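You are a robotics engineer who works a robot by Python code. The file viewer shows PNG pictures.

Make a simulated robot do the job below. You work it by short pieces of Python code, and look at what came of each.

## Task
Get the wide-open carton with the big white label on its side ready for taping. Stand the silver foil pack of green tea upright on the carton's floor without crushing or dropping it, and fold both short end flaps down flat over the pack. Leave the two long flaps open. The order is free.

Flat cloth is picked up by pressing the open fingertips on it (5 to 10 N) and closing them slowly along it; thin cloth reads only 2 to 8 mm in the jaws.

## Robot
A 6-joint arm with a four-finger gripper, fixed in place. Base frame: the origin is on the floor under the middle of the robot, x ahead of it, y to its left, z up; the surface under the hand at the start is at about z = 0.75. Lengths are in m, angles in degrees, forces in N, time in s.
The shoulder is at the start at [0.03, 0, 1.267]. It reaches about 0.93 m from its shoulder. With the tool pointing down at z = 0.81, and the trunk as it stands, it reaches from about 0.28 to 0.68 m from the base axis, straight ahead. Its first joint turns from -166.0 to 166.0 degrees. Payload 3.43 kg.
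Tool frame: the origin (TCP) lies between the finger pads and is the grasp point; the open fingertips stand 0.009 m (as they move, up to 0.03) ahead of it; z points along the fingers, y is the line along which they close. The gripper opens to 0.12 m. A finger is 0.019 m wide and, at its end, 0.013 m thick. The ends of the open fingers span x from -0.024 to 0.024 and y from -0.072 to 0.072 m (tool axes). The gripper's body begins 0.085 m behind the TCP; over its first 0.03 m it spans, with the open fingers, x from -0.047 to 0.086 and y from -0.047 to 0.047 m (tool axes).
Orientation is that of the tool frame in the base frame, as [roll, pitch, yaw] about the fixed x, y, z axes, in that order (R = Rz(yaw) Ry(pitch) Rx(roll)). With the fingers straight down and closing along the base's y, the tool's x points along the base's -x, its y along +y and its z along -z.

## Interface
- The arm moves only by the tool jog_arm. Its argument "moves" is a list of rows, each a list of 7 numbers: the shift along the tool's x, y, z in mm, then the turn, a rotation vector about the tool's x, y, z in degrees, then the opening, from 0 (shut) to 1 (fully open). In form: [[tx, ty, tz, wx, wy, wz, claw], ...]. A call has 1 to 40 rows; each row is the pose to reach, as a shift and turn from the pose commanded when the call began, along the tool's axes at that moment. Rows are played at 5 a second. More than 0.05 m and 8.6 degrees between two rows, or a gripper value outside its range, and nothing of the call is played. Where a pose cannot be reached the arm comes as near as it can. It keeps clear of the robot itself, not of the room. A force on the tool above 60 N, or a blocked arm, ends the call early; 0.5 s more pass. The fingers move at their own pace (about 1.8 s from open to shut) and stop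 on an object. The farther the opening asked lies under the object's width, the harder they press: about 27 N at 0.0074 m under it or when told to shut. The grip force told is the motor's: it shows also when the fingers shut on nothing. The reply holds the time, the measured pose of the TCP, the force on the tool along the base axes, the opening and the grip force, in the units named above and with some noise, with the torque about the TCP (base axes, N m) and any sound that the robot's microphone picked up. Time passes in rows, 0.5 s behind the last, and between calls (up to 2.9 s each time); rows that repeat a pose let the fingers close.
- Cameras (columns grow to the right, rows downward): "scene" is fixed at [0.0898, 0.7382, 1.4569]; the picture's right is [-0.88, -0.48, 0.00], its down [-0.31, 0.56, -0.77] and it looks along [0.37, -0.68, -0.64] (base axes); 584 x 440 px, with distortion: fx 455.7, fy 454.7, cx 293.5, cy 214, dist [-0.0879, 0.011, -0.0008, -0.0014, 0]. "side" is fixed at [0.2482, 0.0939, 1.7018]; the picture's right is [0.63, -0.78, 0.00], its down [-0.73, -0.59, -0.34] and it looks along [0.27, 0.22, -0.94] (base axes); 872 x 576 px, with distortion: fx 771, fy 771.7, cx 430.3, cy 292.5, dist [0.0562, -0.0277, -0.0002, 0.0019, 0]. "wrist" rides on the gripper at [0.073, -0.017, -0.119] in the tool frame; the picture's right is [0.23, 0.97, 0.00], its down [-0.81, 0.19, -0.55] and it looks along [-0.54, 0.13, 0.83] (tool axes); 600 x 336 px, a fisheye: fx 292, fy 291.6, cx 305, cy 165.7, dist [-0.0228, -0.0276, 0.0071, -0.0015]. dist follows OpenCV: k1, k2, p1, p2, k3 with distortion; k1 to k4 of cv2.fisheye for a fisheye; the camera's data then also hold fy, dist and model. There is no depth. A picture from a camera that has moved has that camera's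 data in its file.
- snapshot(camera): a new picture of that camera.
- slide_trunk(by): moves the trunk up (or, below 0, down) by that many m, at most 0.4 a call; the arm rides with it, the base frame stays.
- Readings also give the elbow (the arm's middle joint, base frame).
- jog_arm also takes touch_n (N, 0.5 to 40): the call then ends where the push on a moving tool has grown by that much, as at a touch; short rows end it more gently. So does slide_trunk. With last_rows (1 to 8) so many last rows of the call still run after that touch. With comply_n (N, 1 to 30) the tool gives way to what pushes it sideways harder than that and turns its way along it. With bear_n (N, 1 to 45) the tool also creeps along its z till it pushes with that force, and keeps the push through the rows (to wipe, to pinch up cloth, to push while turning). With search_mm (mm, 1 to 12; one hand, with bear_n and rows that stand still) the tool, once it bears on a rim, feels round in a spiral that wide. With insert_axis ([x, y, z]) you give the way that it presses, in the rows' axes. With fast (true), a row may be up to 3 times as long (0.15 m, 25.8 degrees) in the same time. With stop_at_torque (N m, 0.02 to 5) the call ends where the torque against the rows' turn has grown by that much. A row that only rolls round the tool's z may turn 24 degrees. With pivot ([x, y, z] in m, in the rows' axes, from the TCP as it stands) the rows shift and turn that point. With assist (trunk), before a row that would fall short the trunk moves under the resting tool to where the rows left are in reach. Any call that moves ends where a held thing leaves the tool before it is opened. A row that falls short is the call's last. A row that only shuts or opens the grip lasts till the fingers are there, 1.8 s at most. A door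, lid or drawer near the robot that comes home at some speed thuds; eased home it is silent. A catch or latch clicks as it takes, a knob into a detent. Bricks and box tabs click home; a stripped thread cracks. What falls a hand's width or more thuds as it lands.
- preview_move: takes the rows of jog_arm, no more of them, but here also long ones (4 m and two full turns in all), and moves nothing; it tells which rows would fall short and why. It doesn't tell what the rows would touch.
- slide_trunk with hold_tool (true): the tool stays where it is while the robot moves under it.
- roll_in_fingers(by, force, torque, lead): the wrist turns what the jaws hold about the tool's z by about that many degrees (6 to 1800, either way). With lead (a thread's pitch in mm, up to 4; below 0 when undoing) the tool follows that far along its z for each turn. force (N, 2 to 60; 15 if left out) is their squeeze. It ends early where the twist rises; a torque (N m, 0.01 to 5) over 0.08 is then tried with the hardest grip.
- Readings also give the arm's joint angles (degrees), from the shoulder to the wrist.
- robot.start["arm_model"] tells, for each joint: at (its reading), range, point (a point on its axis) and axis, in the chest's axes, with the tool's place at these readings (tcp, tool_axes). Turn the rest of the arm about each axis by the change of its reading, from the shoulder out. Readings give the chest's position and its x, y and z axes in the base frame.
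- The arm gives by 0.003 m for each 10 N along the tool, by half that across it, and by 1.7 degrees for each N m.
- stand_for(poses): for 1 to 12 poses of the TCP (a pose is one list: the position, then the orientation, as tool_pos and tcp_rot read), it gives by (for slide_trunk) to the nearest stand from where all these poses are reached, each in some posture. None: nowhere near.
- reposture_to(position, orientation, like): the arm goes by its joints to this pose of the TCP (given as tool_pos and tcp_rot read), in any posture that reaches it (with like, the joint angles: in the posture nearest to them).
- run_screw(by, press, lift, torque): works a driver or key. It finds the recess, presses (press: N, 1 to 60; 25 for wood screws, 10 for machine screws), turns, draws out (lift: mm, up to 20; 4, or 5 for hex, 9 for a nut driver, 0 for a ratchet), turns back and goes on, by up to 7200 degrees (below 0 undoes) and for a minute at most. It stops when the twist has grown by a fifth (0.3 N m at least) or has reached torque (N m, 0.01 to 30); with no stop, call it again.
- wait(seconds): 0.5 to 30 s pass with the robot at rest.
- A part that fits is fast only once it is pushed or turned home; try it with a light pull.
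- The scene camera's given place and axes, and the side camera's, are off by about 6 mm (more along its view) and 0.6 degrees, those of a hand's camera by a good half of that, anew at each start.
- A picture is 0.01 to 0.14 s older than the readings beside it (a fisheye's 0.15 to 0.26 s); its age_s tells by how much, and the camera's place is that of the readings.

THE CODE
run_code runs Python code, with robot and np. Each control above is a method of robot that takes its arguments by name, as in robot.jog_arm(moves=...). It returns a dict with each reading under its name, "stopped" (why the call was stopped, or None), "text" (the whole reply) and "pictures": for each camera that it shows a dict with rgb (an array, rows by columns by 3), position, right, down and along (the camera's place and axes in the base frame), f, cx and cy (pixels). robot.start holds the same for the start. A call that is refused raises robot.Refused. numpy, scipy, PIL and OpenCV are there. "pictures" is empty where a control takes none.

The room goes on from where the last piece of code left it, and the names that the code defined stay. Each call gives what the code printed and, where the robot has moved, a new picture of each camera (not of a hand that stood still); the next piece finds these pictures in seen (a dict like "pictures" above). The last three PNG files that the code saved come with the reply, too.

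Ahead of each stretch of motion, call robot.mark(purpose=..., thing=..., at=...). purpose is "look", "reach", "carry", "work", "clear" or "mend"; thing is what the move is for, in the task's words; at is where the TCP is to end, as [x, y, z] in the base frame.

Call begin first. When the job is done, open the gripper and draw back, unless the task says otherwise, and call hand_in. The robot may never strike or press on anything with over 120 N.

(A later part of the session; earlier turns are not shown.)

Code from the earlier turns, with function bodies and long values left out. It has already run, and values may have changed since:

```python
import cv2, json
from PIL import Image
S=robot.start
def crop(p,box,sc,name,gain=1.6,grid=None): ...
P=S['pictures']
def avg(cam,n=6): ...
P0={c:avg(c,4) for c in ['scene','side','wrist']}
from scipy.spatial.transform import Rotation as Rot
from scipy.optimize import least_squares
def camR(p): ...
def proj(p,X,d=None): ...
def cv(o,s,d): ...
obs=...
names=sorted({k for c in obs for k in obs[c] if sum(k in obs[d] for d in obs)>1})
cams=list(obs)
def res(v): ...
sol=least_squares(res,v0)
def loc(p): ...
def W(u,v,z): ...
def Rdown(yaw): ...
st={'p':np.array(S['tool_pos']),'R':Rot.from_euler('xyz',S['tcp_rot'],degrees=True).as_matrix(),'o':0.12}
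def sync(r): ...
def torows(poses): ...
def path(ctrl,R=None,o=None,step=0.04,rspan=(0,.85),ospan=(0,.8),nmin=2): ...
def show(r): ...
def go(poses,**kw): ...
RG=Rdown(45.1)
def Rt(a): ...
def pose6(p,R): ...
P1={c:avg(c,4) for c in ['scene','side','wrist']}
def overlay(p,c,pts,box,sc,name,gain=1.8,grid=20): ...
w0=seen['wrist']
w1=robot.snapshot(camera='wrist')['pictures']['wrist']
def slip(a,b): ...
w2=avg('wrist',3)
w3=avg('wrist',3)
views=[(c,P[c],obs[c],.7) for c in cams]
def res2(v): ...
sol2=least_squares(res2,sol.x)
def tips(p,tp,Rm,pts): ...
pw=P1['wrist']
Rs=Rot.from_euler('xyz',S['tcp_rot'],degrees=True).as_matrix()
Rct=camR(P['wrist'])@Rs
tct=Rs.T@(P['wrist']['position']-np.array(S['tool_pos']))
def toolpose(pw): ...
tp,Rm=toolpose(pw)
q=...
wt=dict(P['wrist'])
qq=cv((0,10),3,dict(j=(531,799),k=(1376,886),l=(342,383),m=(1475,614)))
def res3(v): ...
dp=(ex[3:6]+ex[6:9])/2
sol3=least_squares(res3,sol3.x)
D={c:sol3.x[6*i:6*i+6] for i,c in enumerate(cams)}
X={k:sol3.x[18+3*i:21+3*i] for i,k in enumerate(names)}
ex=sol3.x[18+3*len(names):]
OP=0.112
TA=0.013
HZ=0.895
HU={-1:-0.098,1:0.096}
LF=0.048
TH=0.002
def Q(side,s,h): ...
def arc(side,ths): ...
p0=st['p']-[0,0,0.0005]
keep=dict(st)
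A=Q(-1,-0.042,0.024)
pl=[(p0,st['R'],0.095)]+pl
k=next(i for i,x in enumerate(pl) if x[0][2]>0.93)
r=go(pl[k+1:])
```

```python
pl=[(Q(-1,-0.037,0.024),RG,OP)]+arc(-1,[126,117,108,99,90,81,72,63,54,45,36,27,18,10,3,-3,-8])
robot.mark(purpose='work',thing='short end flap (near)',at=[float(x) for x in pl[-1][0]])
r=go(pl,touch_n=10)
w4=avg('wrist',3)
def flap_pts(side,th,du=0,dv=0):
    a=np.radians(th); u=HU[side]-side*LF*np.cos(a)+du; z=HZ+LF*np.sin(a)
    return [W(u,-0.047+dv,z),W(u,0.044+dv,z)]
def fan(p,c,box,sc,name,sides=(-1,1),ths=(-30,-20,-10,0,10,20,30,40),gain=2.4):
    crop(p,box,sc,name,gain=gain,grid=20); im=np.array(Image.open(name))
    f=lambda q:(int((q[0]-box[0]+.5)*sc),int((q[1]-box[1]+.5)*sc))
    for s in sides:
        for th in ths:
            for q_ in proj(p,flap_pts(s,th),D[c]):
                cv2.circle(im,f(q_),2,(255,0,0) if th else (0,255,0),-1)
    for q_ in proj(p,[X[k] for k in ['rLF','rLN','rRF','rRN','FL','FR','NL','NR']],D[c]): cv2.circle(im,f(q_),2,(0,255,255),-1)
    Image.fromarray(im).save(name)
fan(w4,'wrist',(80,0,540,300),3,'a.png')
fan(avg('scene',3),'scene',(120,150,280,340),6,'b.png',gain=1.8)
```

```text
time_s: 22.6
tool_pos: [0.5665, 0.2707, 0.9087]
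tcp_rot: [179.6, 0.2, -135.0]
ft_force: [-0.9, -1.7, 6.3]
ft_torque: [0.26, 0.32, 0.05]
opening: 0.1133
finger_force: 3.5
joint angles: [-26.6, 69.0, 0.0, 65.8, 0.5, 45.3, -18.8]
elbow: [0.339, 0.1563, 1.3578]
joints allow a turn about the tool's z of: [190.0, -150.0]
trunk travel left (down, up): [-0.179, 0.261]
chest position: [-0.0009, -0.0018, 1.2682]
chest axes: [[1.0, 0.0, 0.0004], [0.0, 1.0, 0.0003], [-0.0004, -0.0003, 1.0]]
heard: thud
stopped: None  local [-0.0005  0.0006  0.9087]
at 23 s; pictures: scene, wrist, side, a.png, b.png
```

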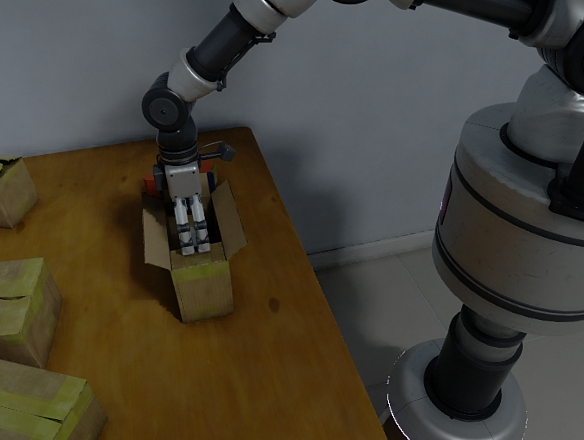

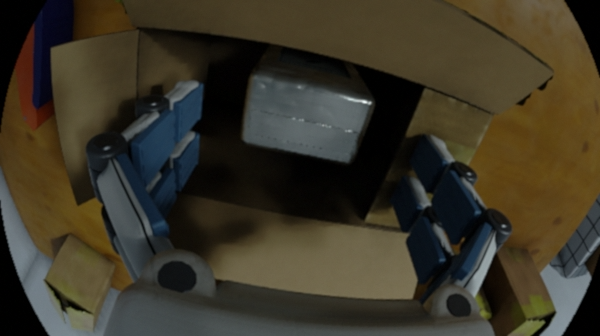

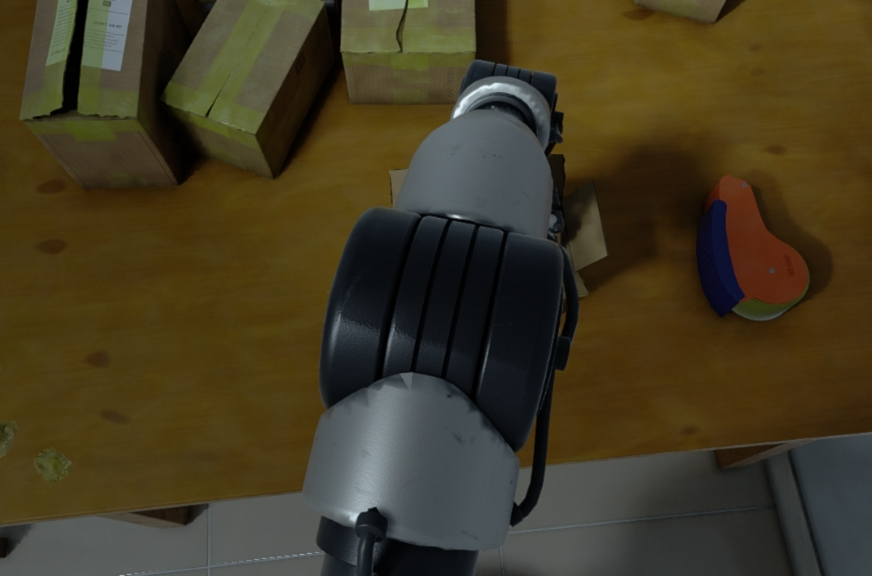

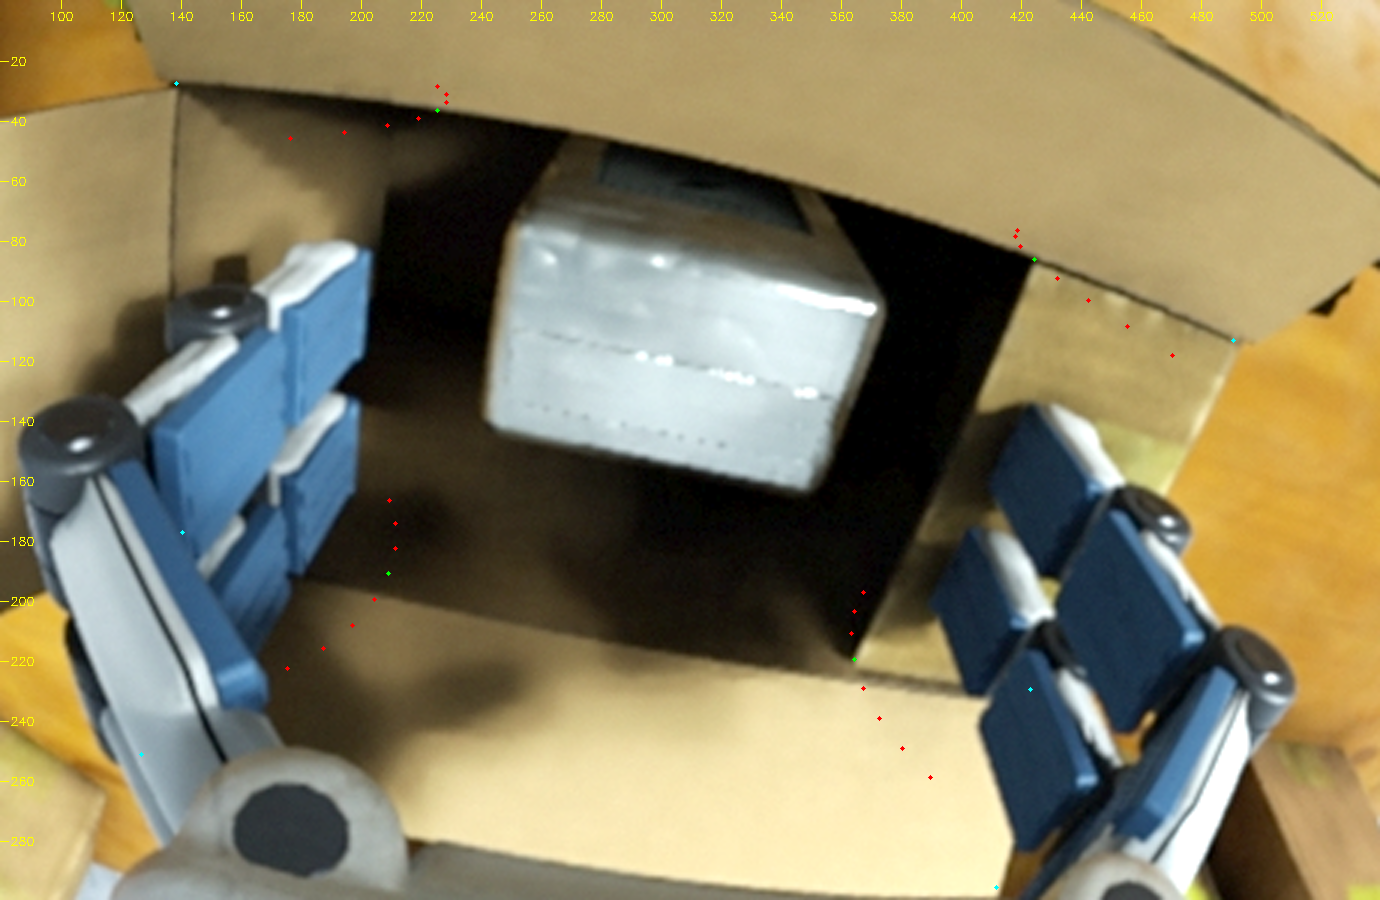

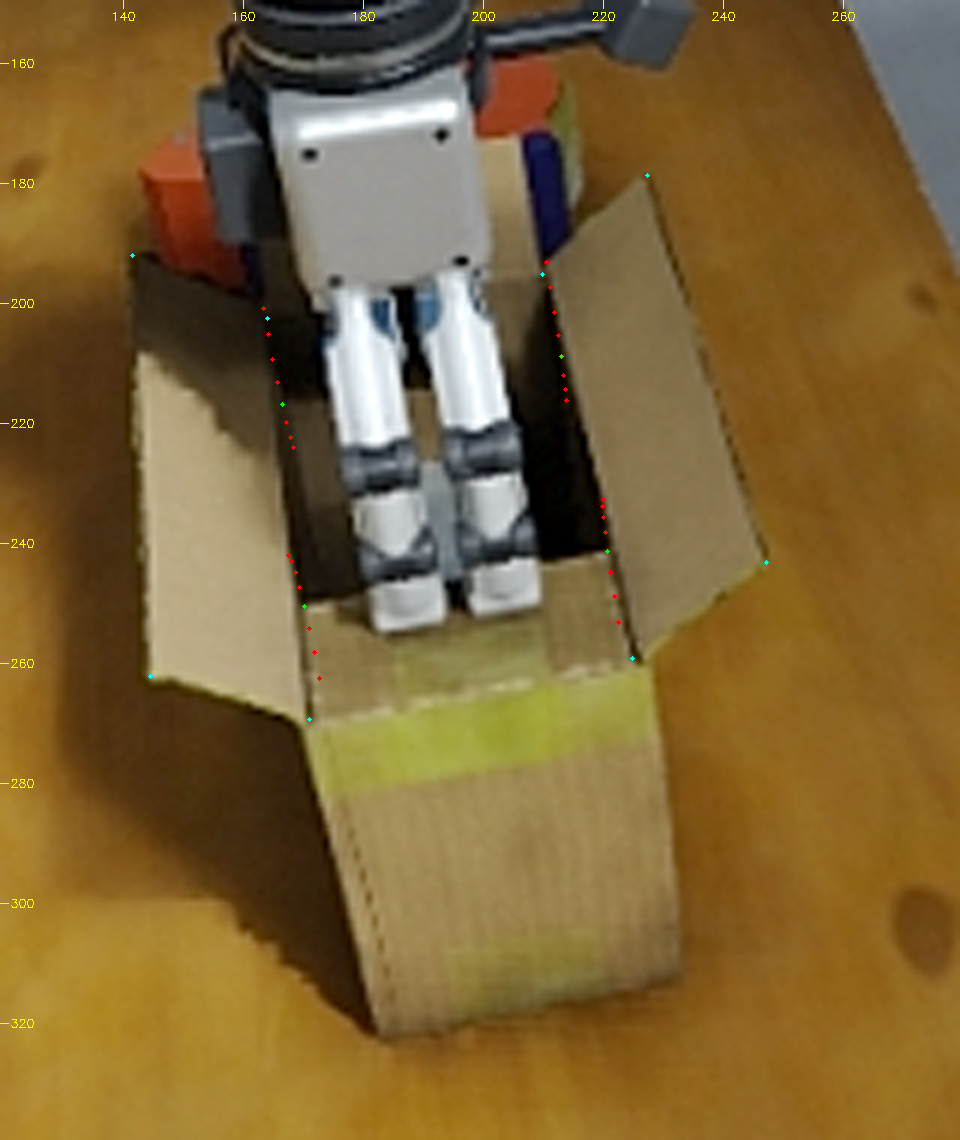

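```python
B=Q(1,-0.042,0.025)
pl=path([W(0,0,0.975),W(0.048,0,0.98),np.r_[B[:2],0.975],B],RG,OP,step=0.024)
pv=robot.preview_move(moves=torows(pl))['text']; print(pv); assert 'every row' in pv
robot.mark(purpose='reach',thing='short end flap (far)',at=[float(x) for x in B])
r=go(pl)
w5=avg('wrist',3)
fan(w5,'wrist',(140,0,600,300),3,'a.png')
fan(avg('scene',3),'scene',(120,150,280,340),6,'b.png',gain=1.8)
```

```text
every row is in reach
time_s: 24.9
tool_pos: [0.6241, 0.2103, 0.9332]
tcp_rot: [-179.9, 0.2, -134.9]
ft_force: [-0.4, 0.6, 0.1]
ft_torque: [0.01, 0.02, 0.02]
opening: 0.1124
finger_force: 0.0
joint angles: [-19.4, 71.0, 0.0, 55.9, 0.0, 52.9, -25.6]
elbow: [0.3592, 0.1151, 1.3502]
joints allow a turn about the tool's z of: [190.0, -140.0]
trunk travel left (down, up): [-0.179, 0.261]
chest position: [-0.0003, -0.0014, 1.2681]
chest axes: [[1.0, 0.0, 0.0], [0.0, 1.0, 0.0], [0.0, 0.0, 1.0]]
stopped: None  local [ 0.083  -0.0013  0.9332]
at 25 s; pictures: scene, wrist, side, a.png, b.png
```

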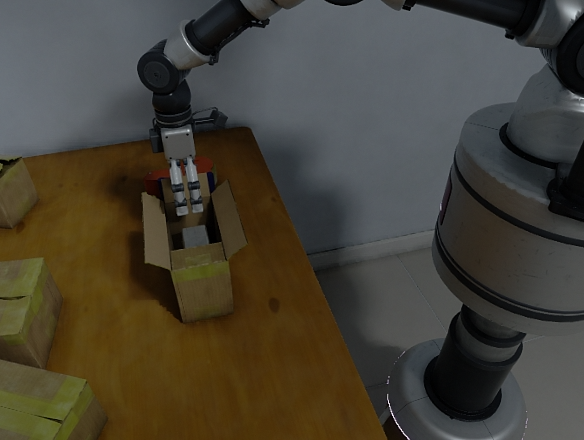

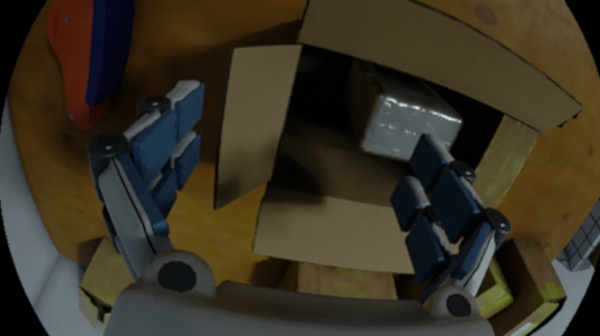

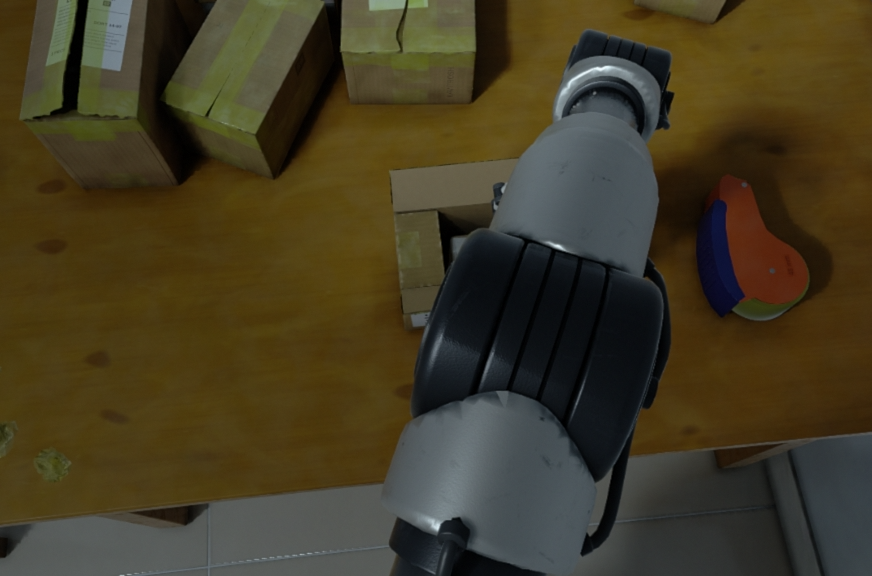

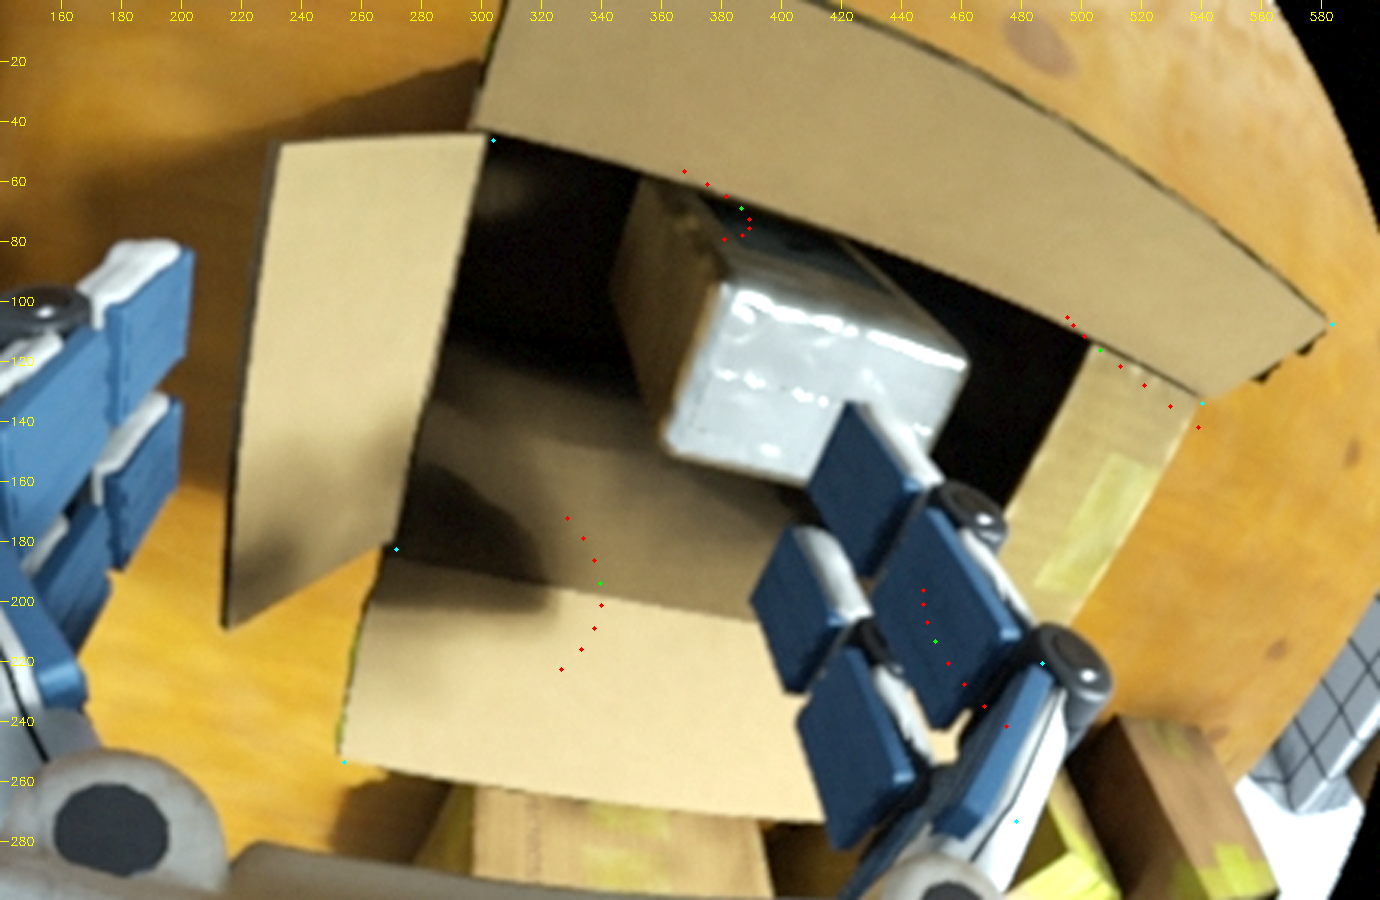

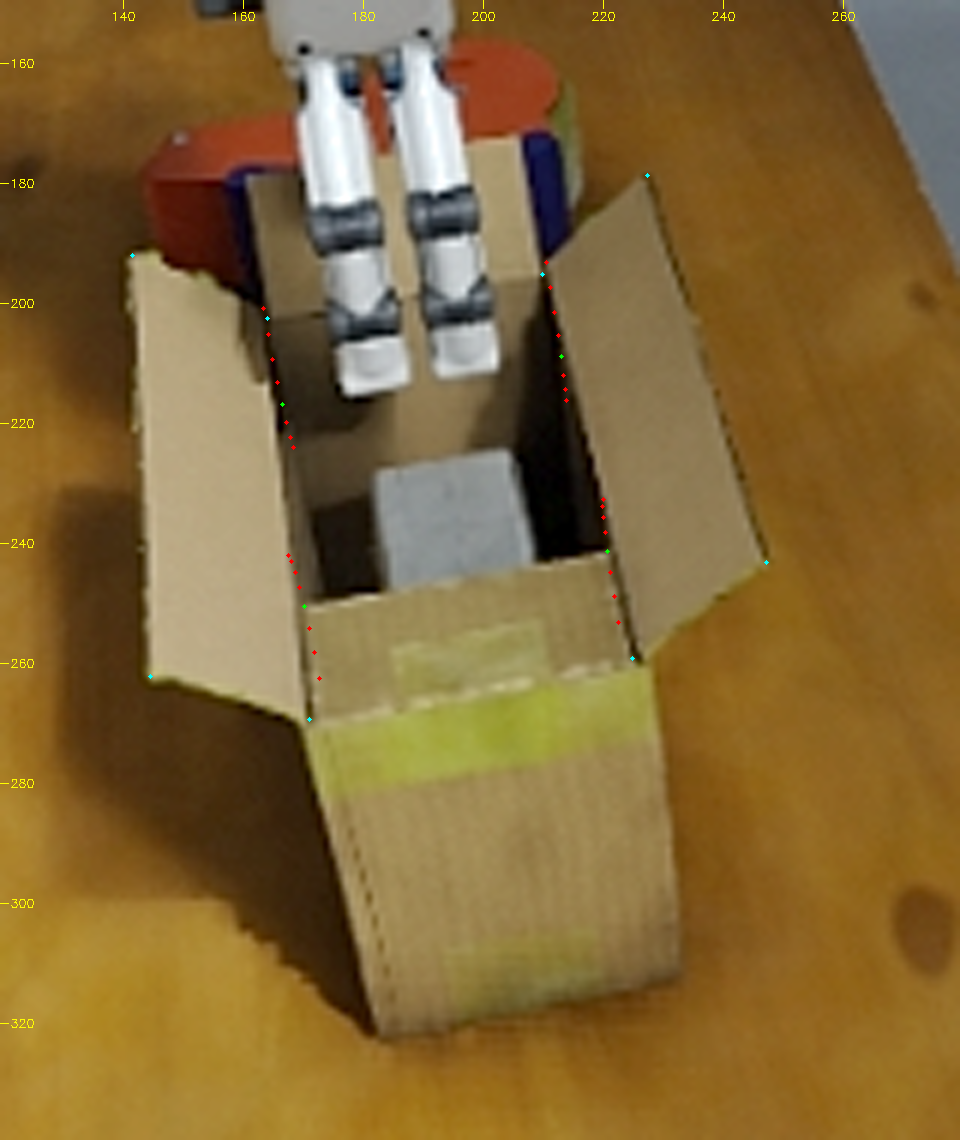

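```python
pl=[(Q(1,-0.037,0.024),RG,OP)]+arc(1,[126,117,108,99,90,81,72,63,54,45,36,28,21,15,10.5,7,4.5,2.5,1,-0.8,-2.5])
print(loc(pl[-1][0]))
robot.mark(purpose='work',thing='short end flap (far)',at=[float(x) for x in pl[-1][0]])
r=go(pl,touch_n=7)
w6=avg('wrist',3)
fan(w6,'wrist',(80,0,540,300),3,'a.png')
fan(avg('scene',3),'scene',(120,150,280,340),6,'b.png',gain=1.8)
```

```text
[-0.001   0.      0.9087]
time_s: 30.3
tool_pos: [0.5651, 0.2692, 0.9094]
tcp_rot: [179.9, 0.2, -135.0]
ft_force: [0.1, -0.7, 4.6]
ft_torque: [0.02, 0.08, 0.01]
opening: 0.1125
finger_force: 1.1
joint angles: [-26.7, 68.4, 0.0, 66.8, 0.1, 44.6, -18.4]
elbow: [0.3361, 0.1558, 1.3611]
joints allow a turn about the tool's z of: [190.0, -150.0]
trunk travel left (down, up): [-0.179, 0.261]
chest position: [-0.0007, -0.0016, 1.2681]
chest axes: [[1.0, 0.0, 0.0003], [0.0, 1.0, 0.0001], [-0.0003, -0.0001, 1.0]]
heard: thud
stopped: None  local [-0.0004 -0.0014  0.9094]
at 30 s; pictures: scene, wrist, side, a.png, b.png
```

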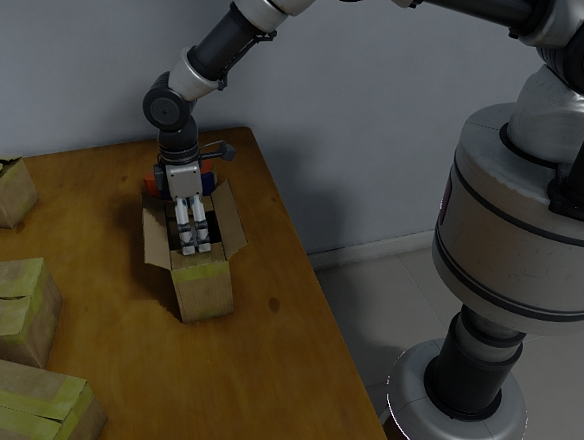

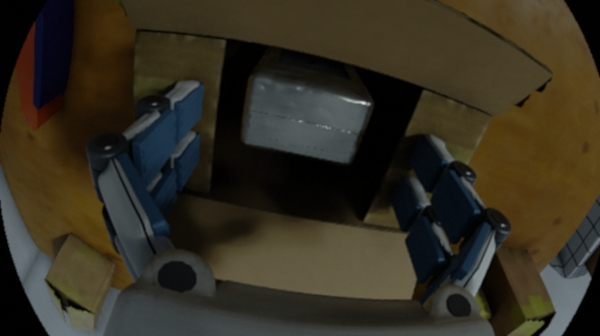

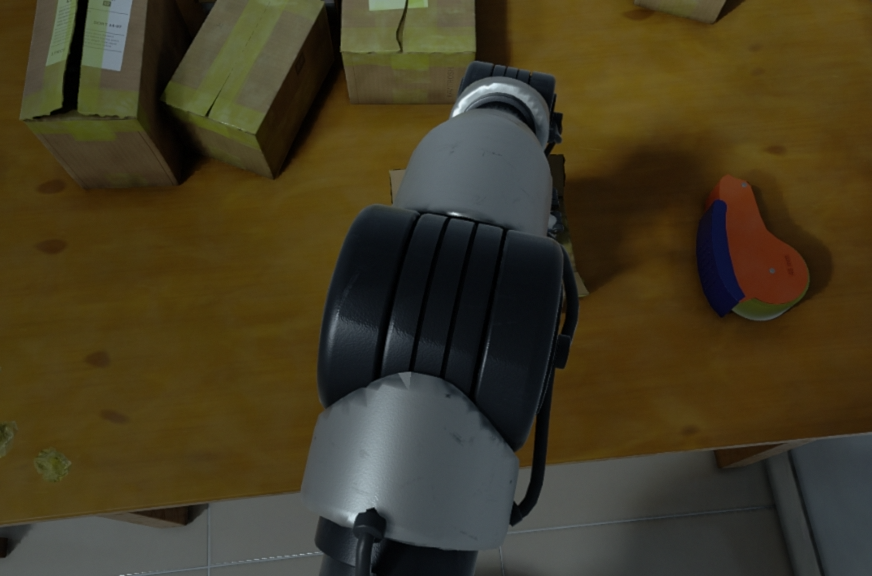

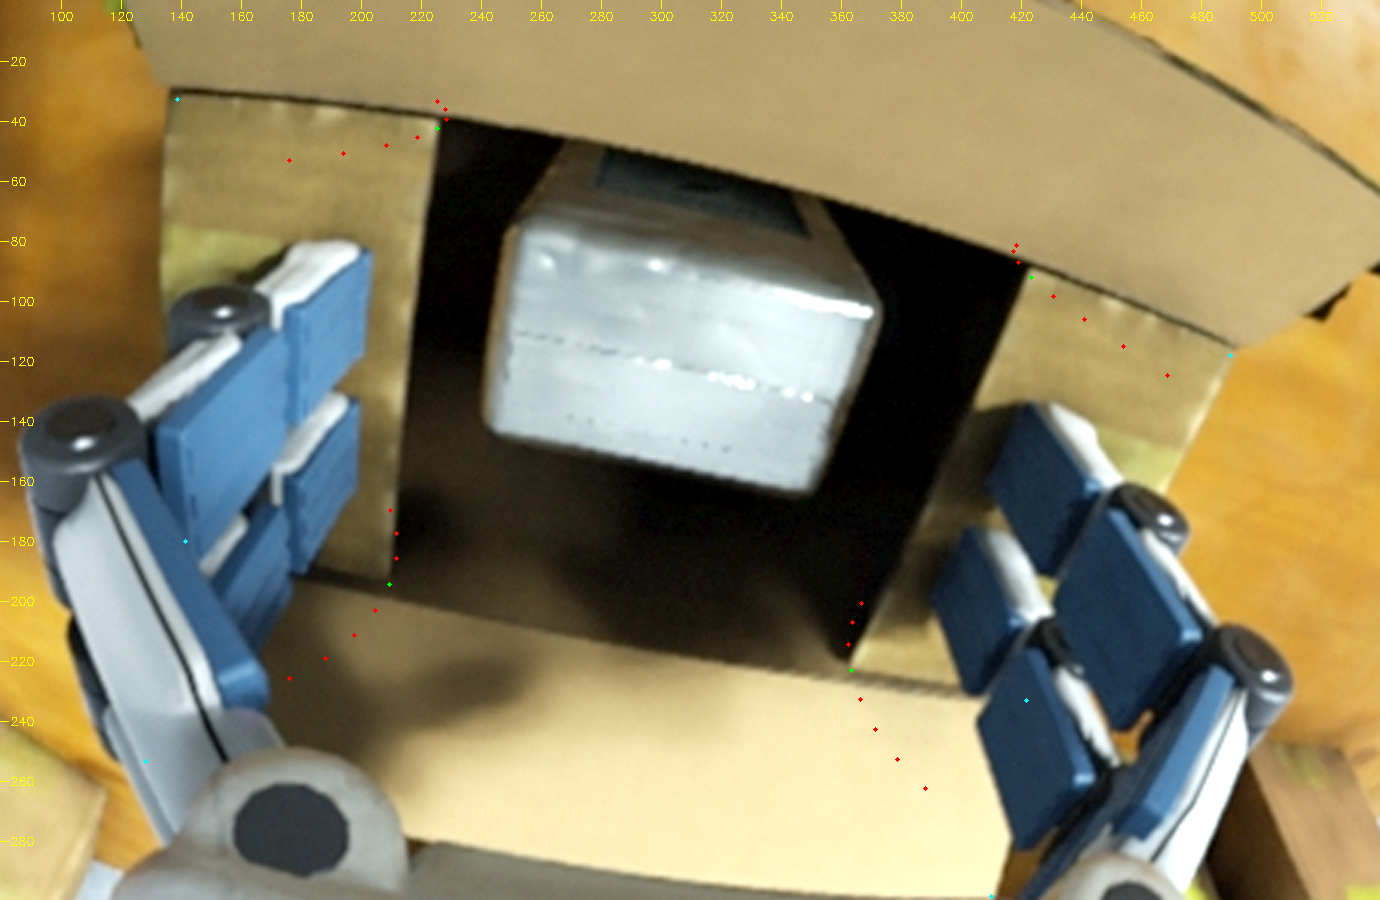

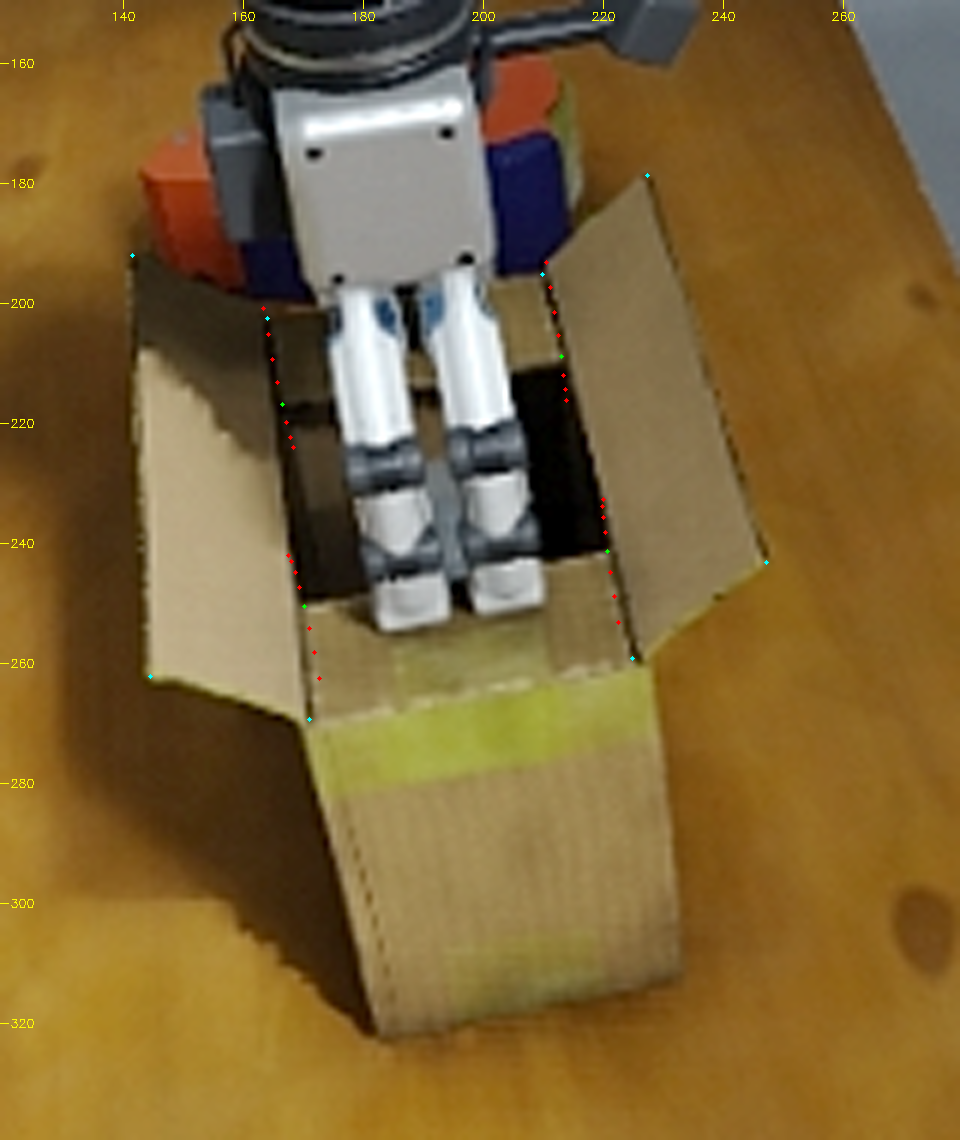

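```python
E=np.array([0.565,0.13,1.08])
pl=path([W(0,0,1.05),E],RG,0.12,step=0.035,ospan=(0.2,0.4))
robot.mark(purpose='clear',thing='carton',at=[float(x) for x in E])
r=go(pl)
fan(avg('side',3),'side',(350,135,630,345),4,'a.png',ths=(0,),gain=1.8)
fan(avg('scene',3),'scene',(120,150,280,340),6,'b.png',ths=(-10,0,10),gain=1.8)
```

```text
time_s: 32.5
tool_pos: [0.5641, 0.1284, 1.0782]
tcp_rot: [180.0, 0.3, -134.9]
ft_force: [-0.7, -0.1, -0.1]
ft_torque: [0.05, -0.03, -0.01]
opening: 0.1199
finger_force: 0.1
joint angles: [-13.5, 43.1, 0.0, 85.3, 0.2, 51.2, -31.7]
elbow: [0.2897, 0.0638, 1.4985]
joints allow a turn about the tool's z of: [200.0, -140.0]
trunk travel left (down, up): [-0.179, 0.261]
chest position: [-0.0005, -0.0014, 1.2681]
chest axes: [[1.0, 0.0, 0.0001], [0.0, 1.0, 0.0], [-0.0001, 0.0, 1.0]]
stopped: None  local [ 0.0986 -0.1016  1.0782]
at 33 s; pictures: scene, wrist, side, a.png, b.png
```

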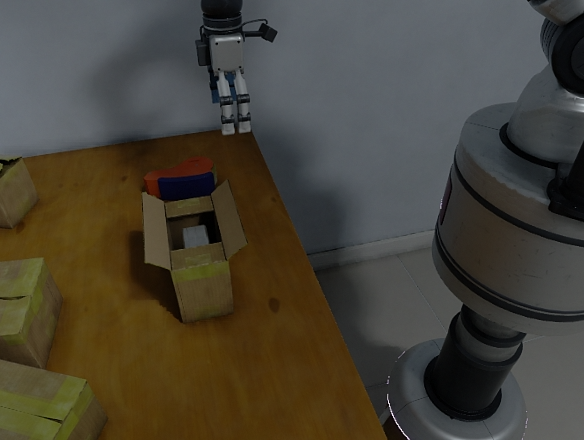

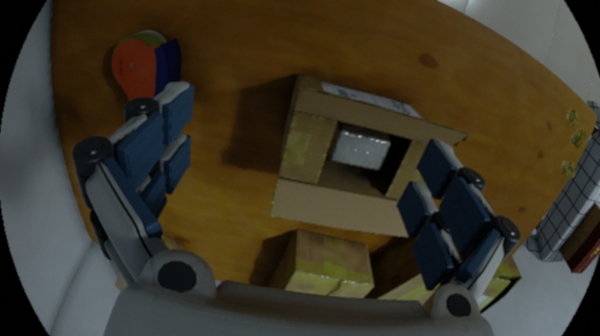

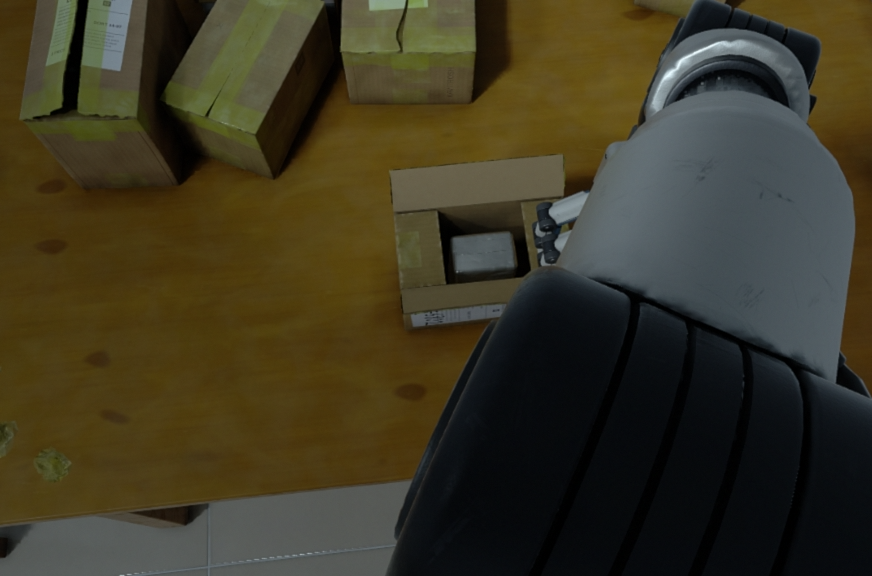

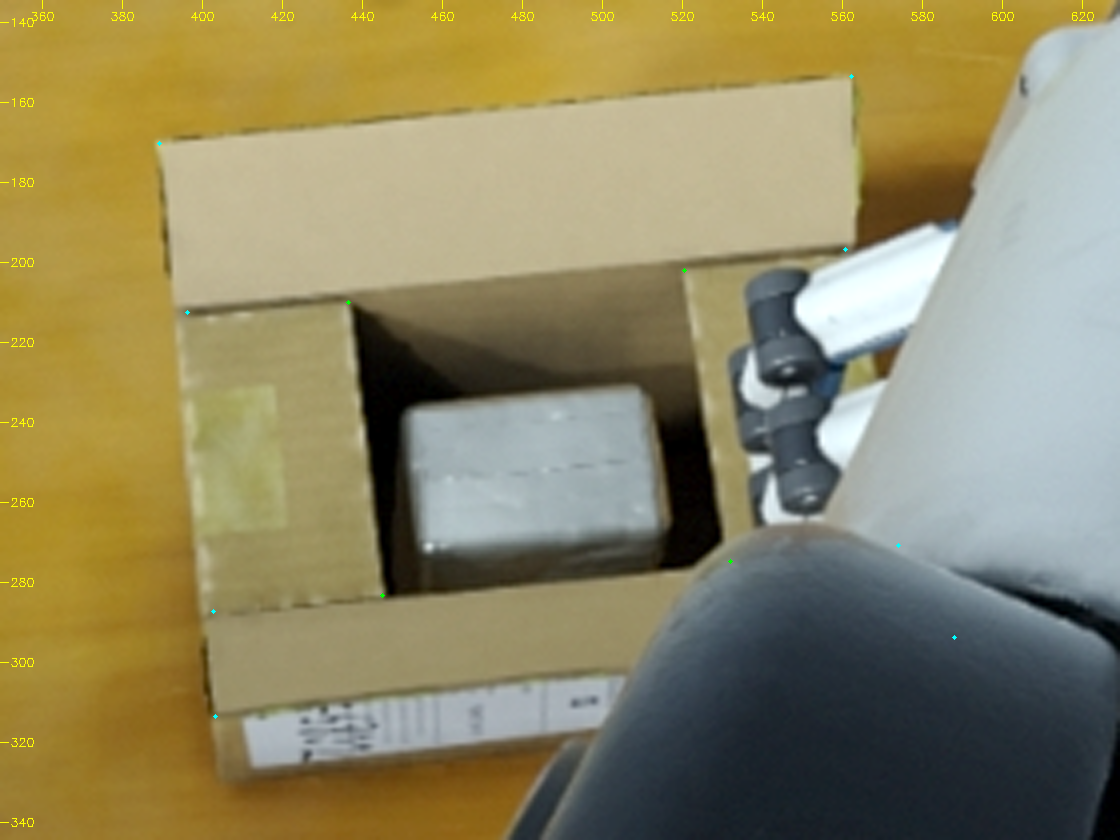

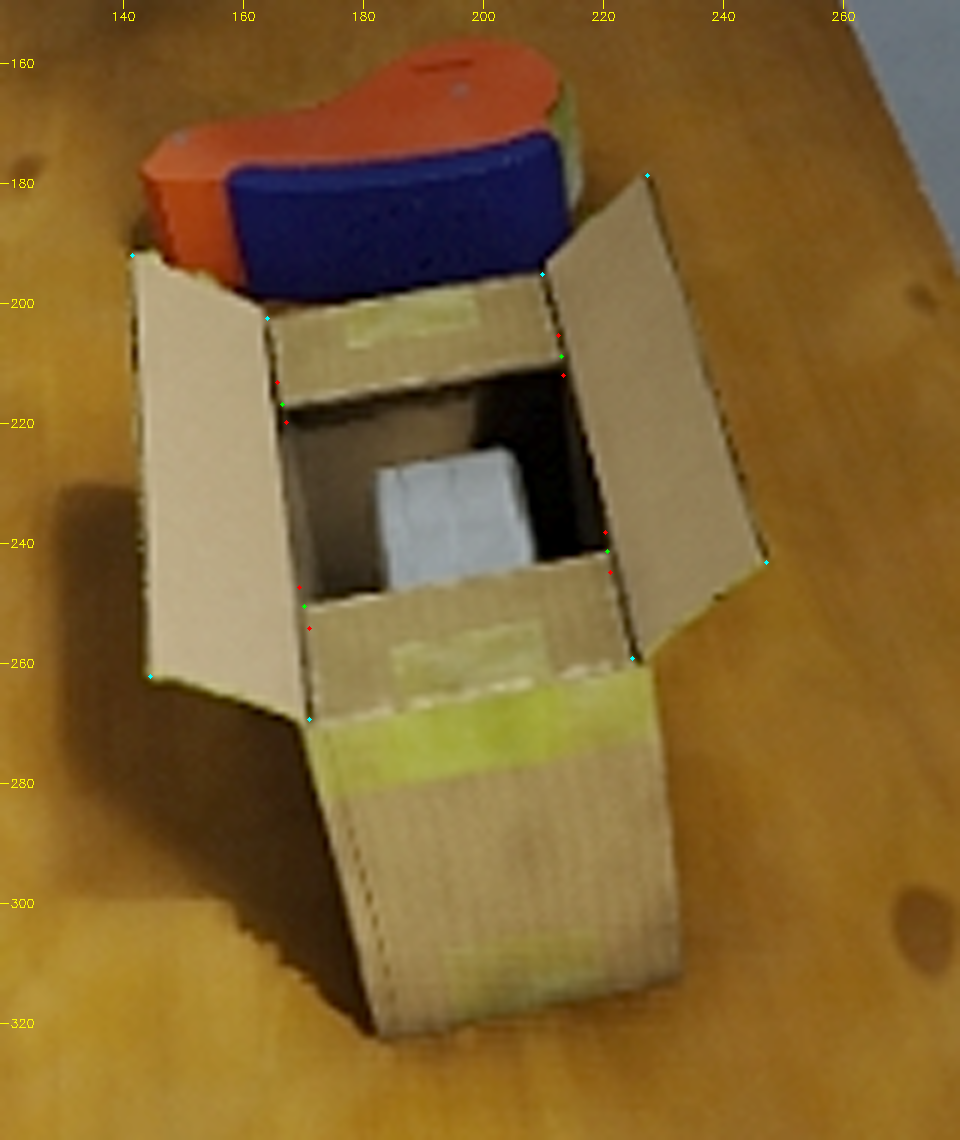

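Request:
hand_in()

```text
Handed in.
```

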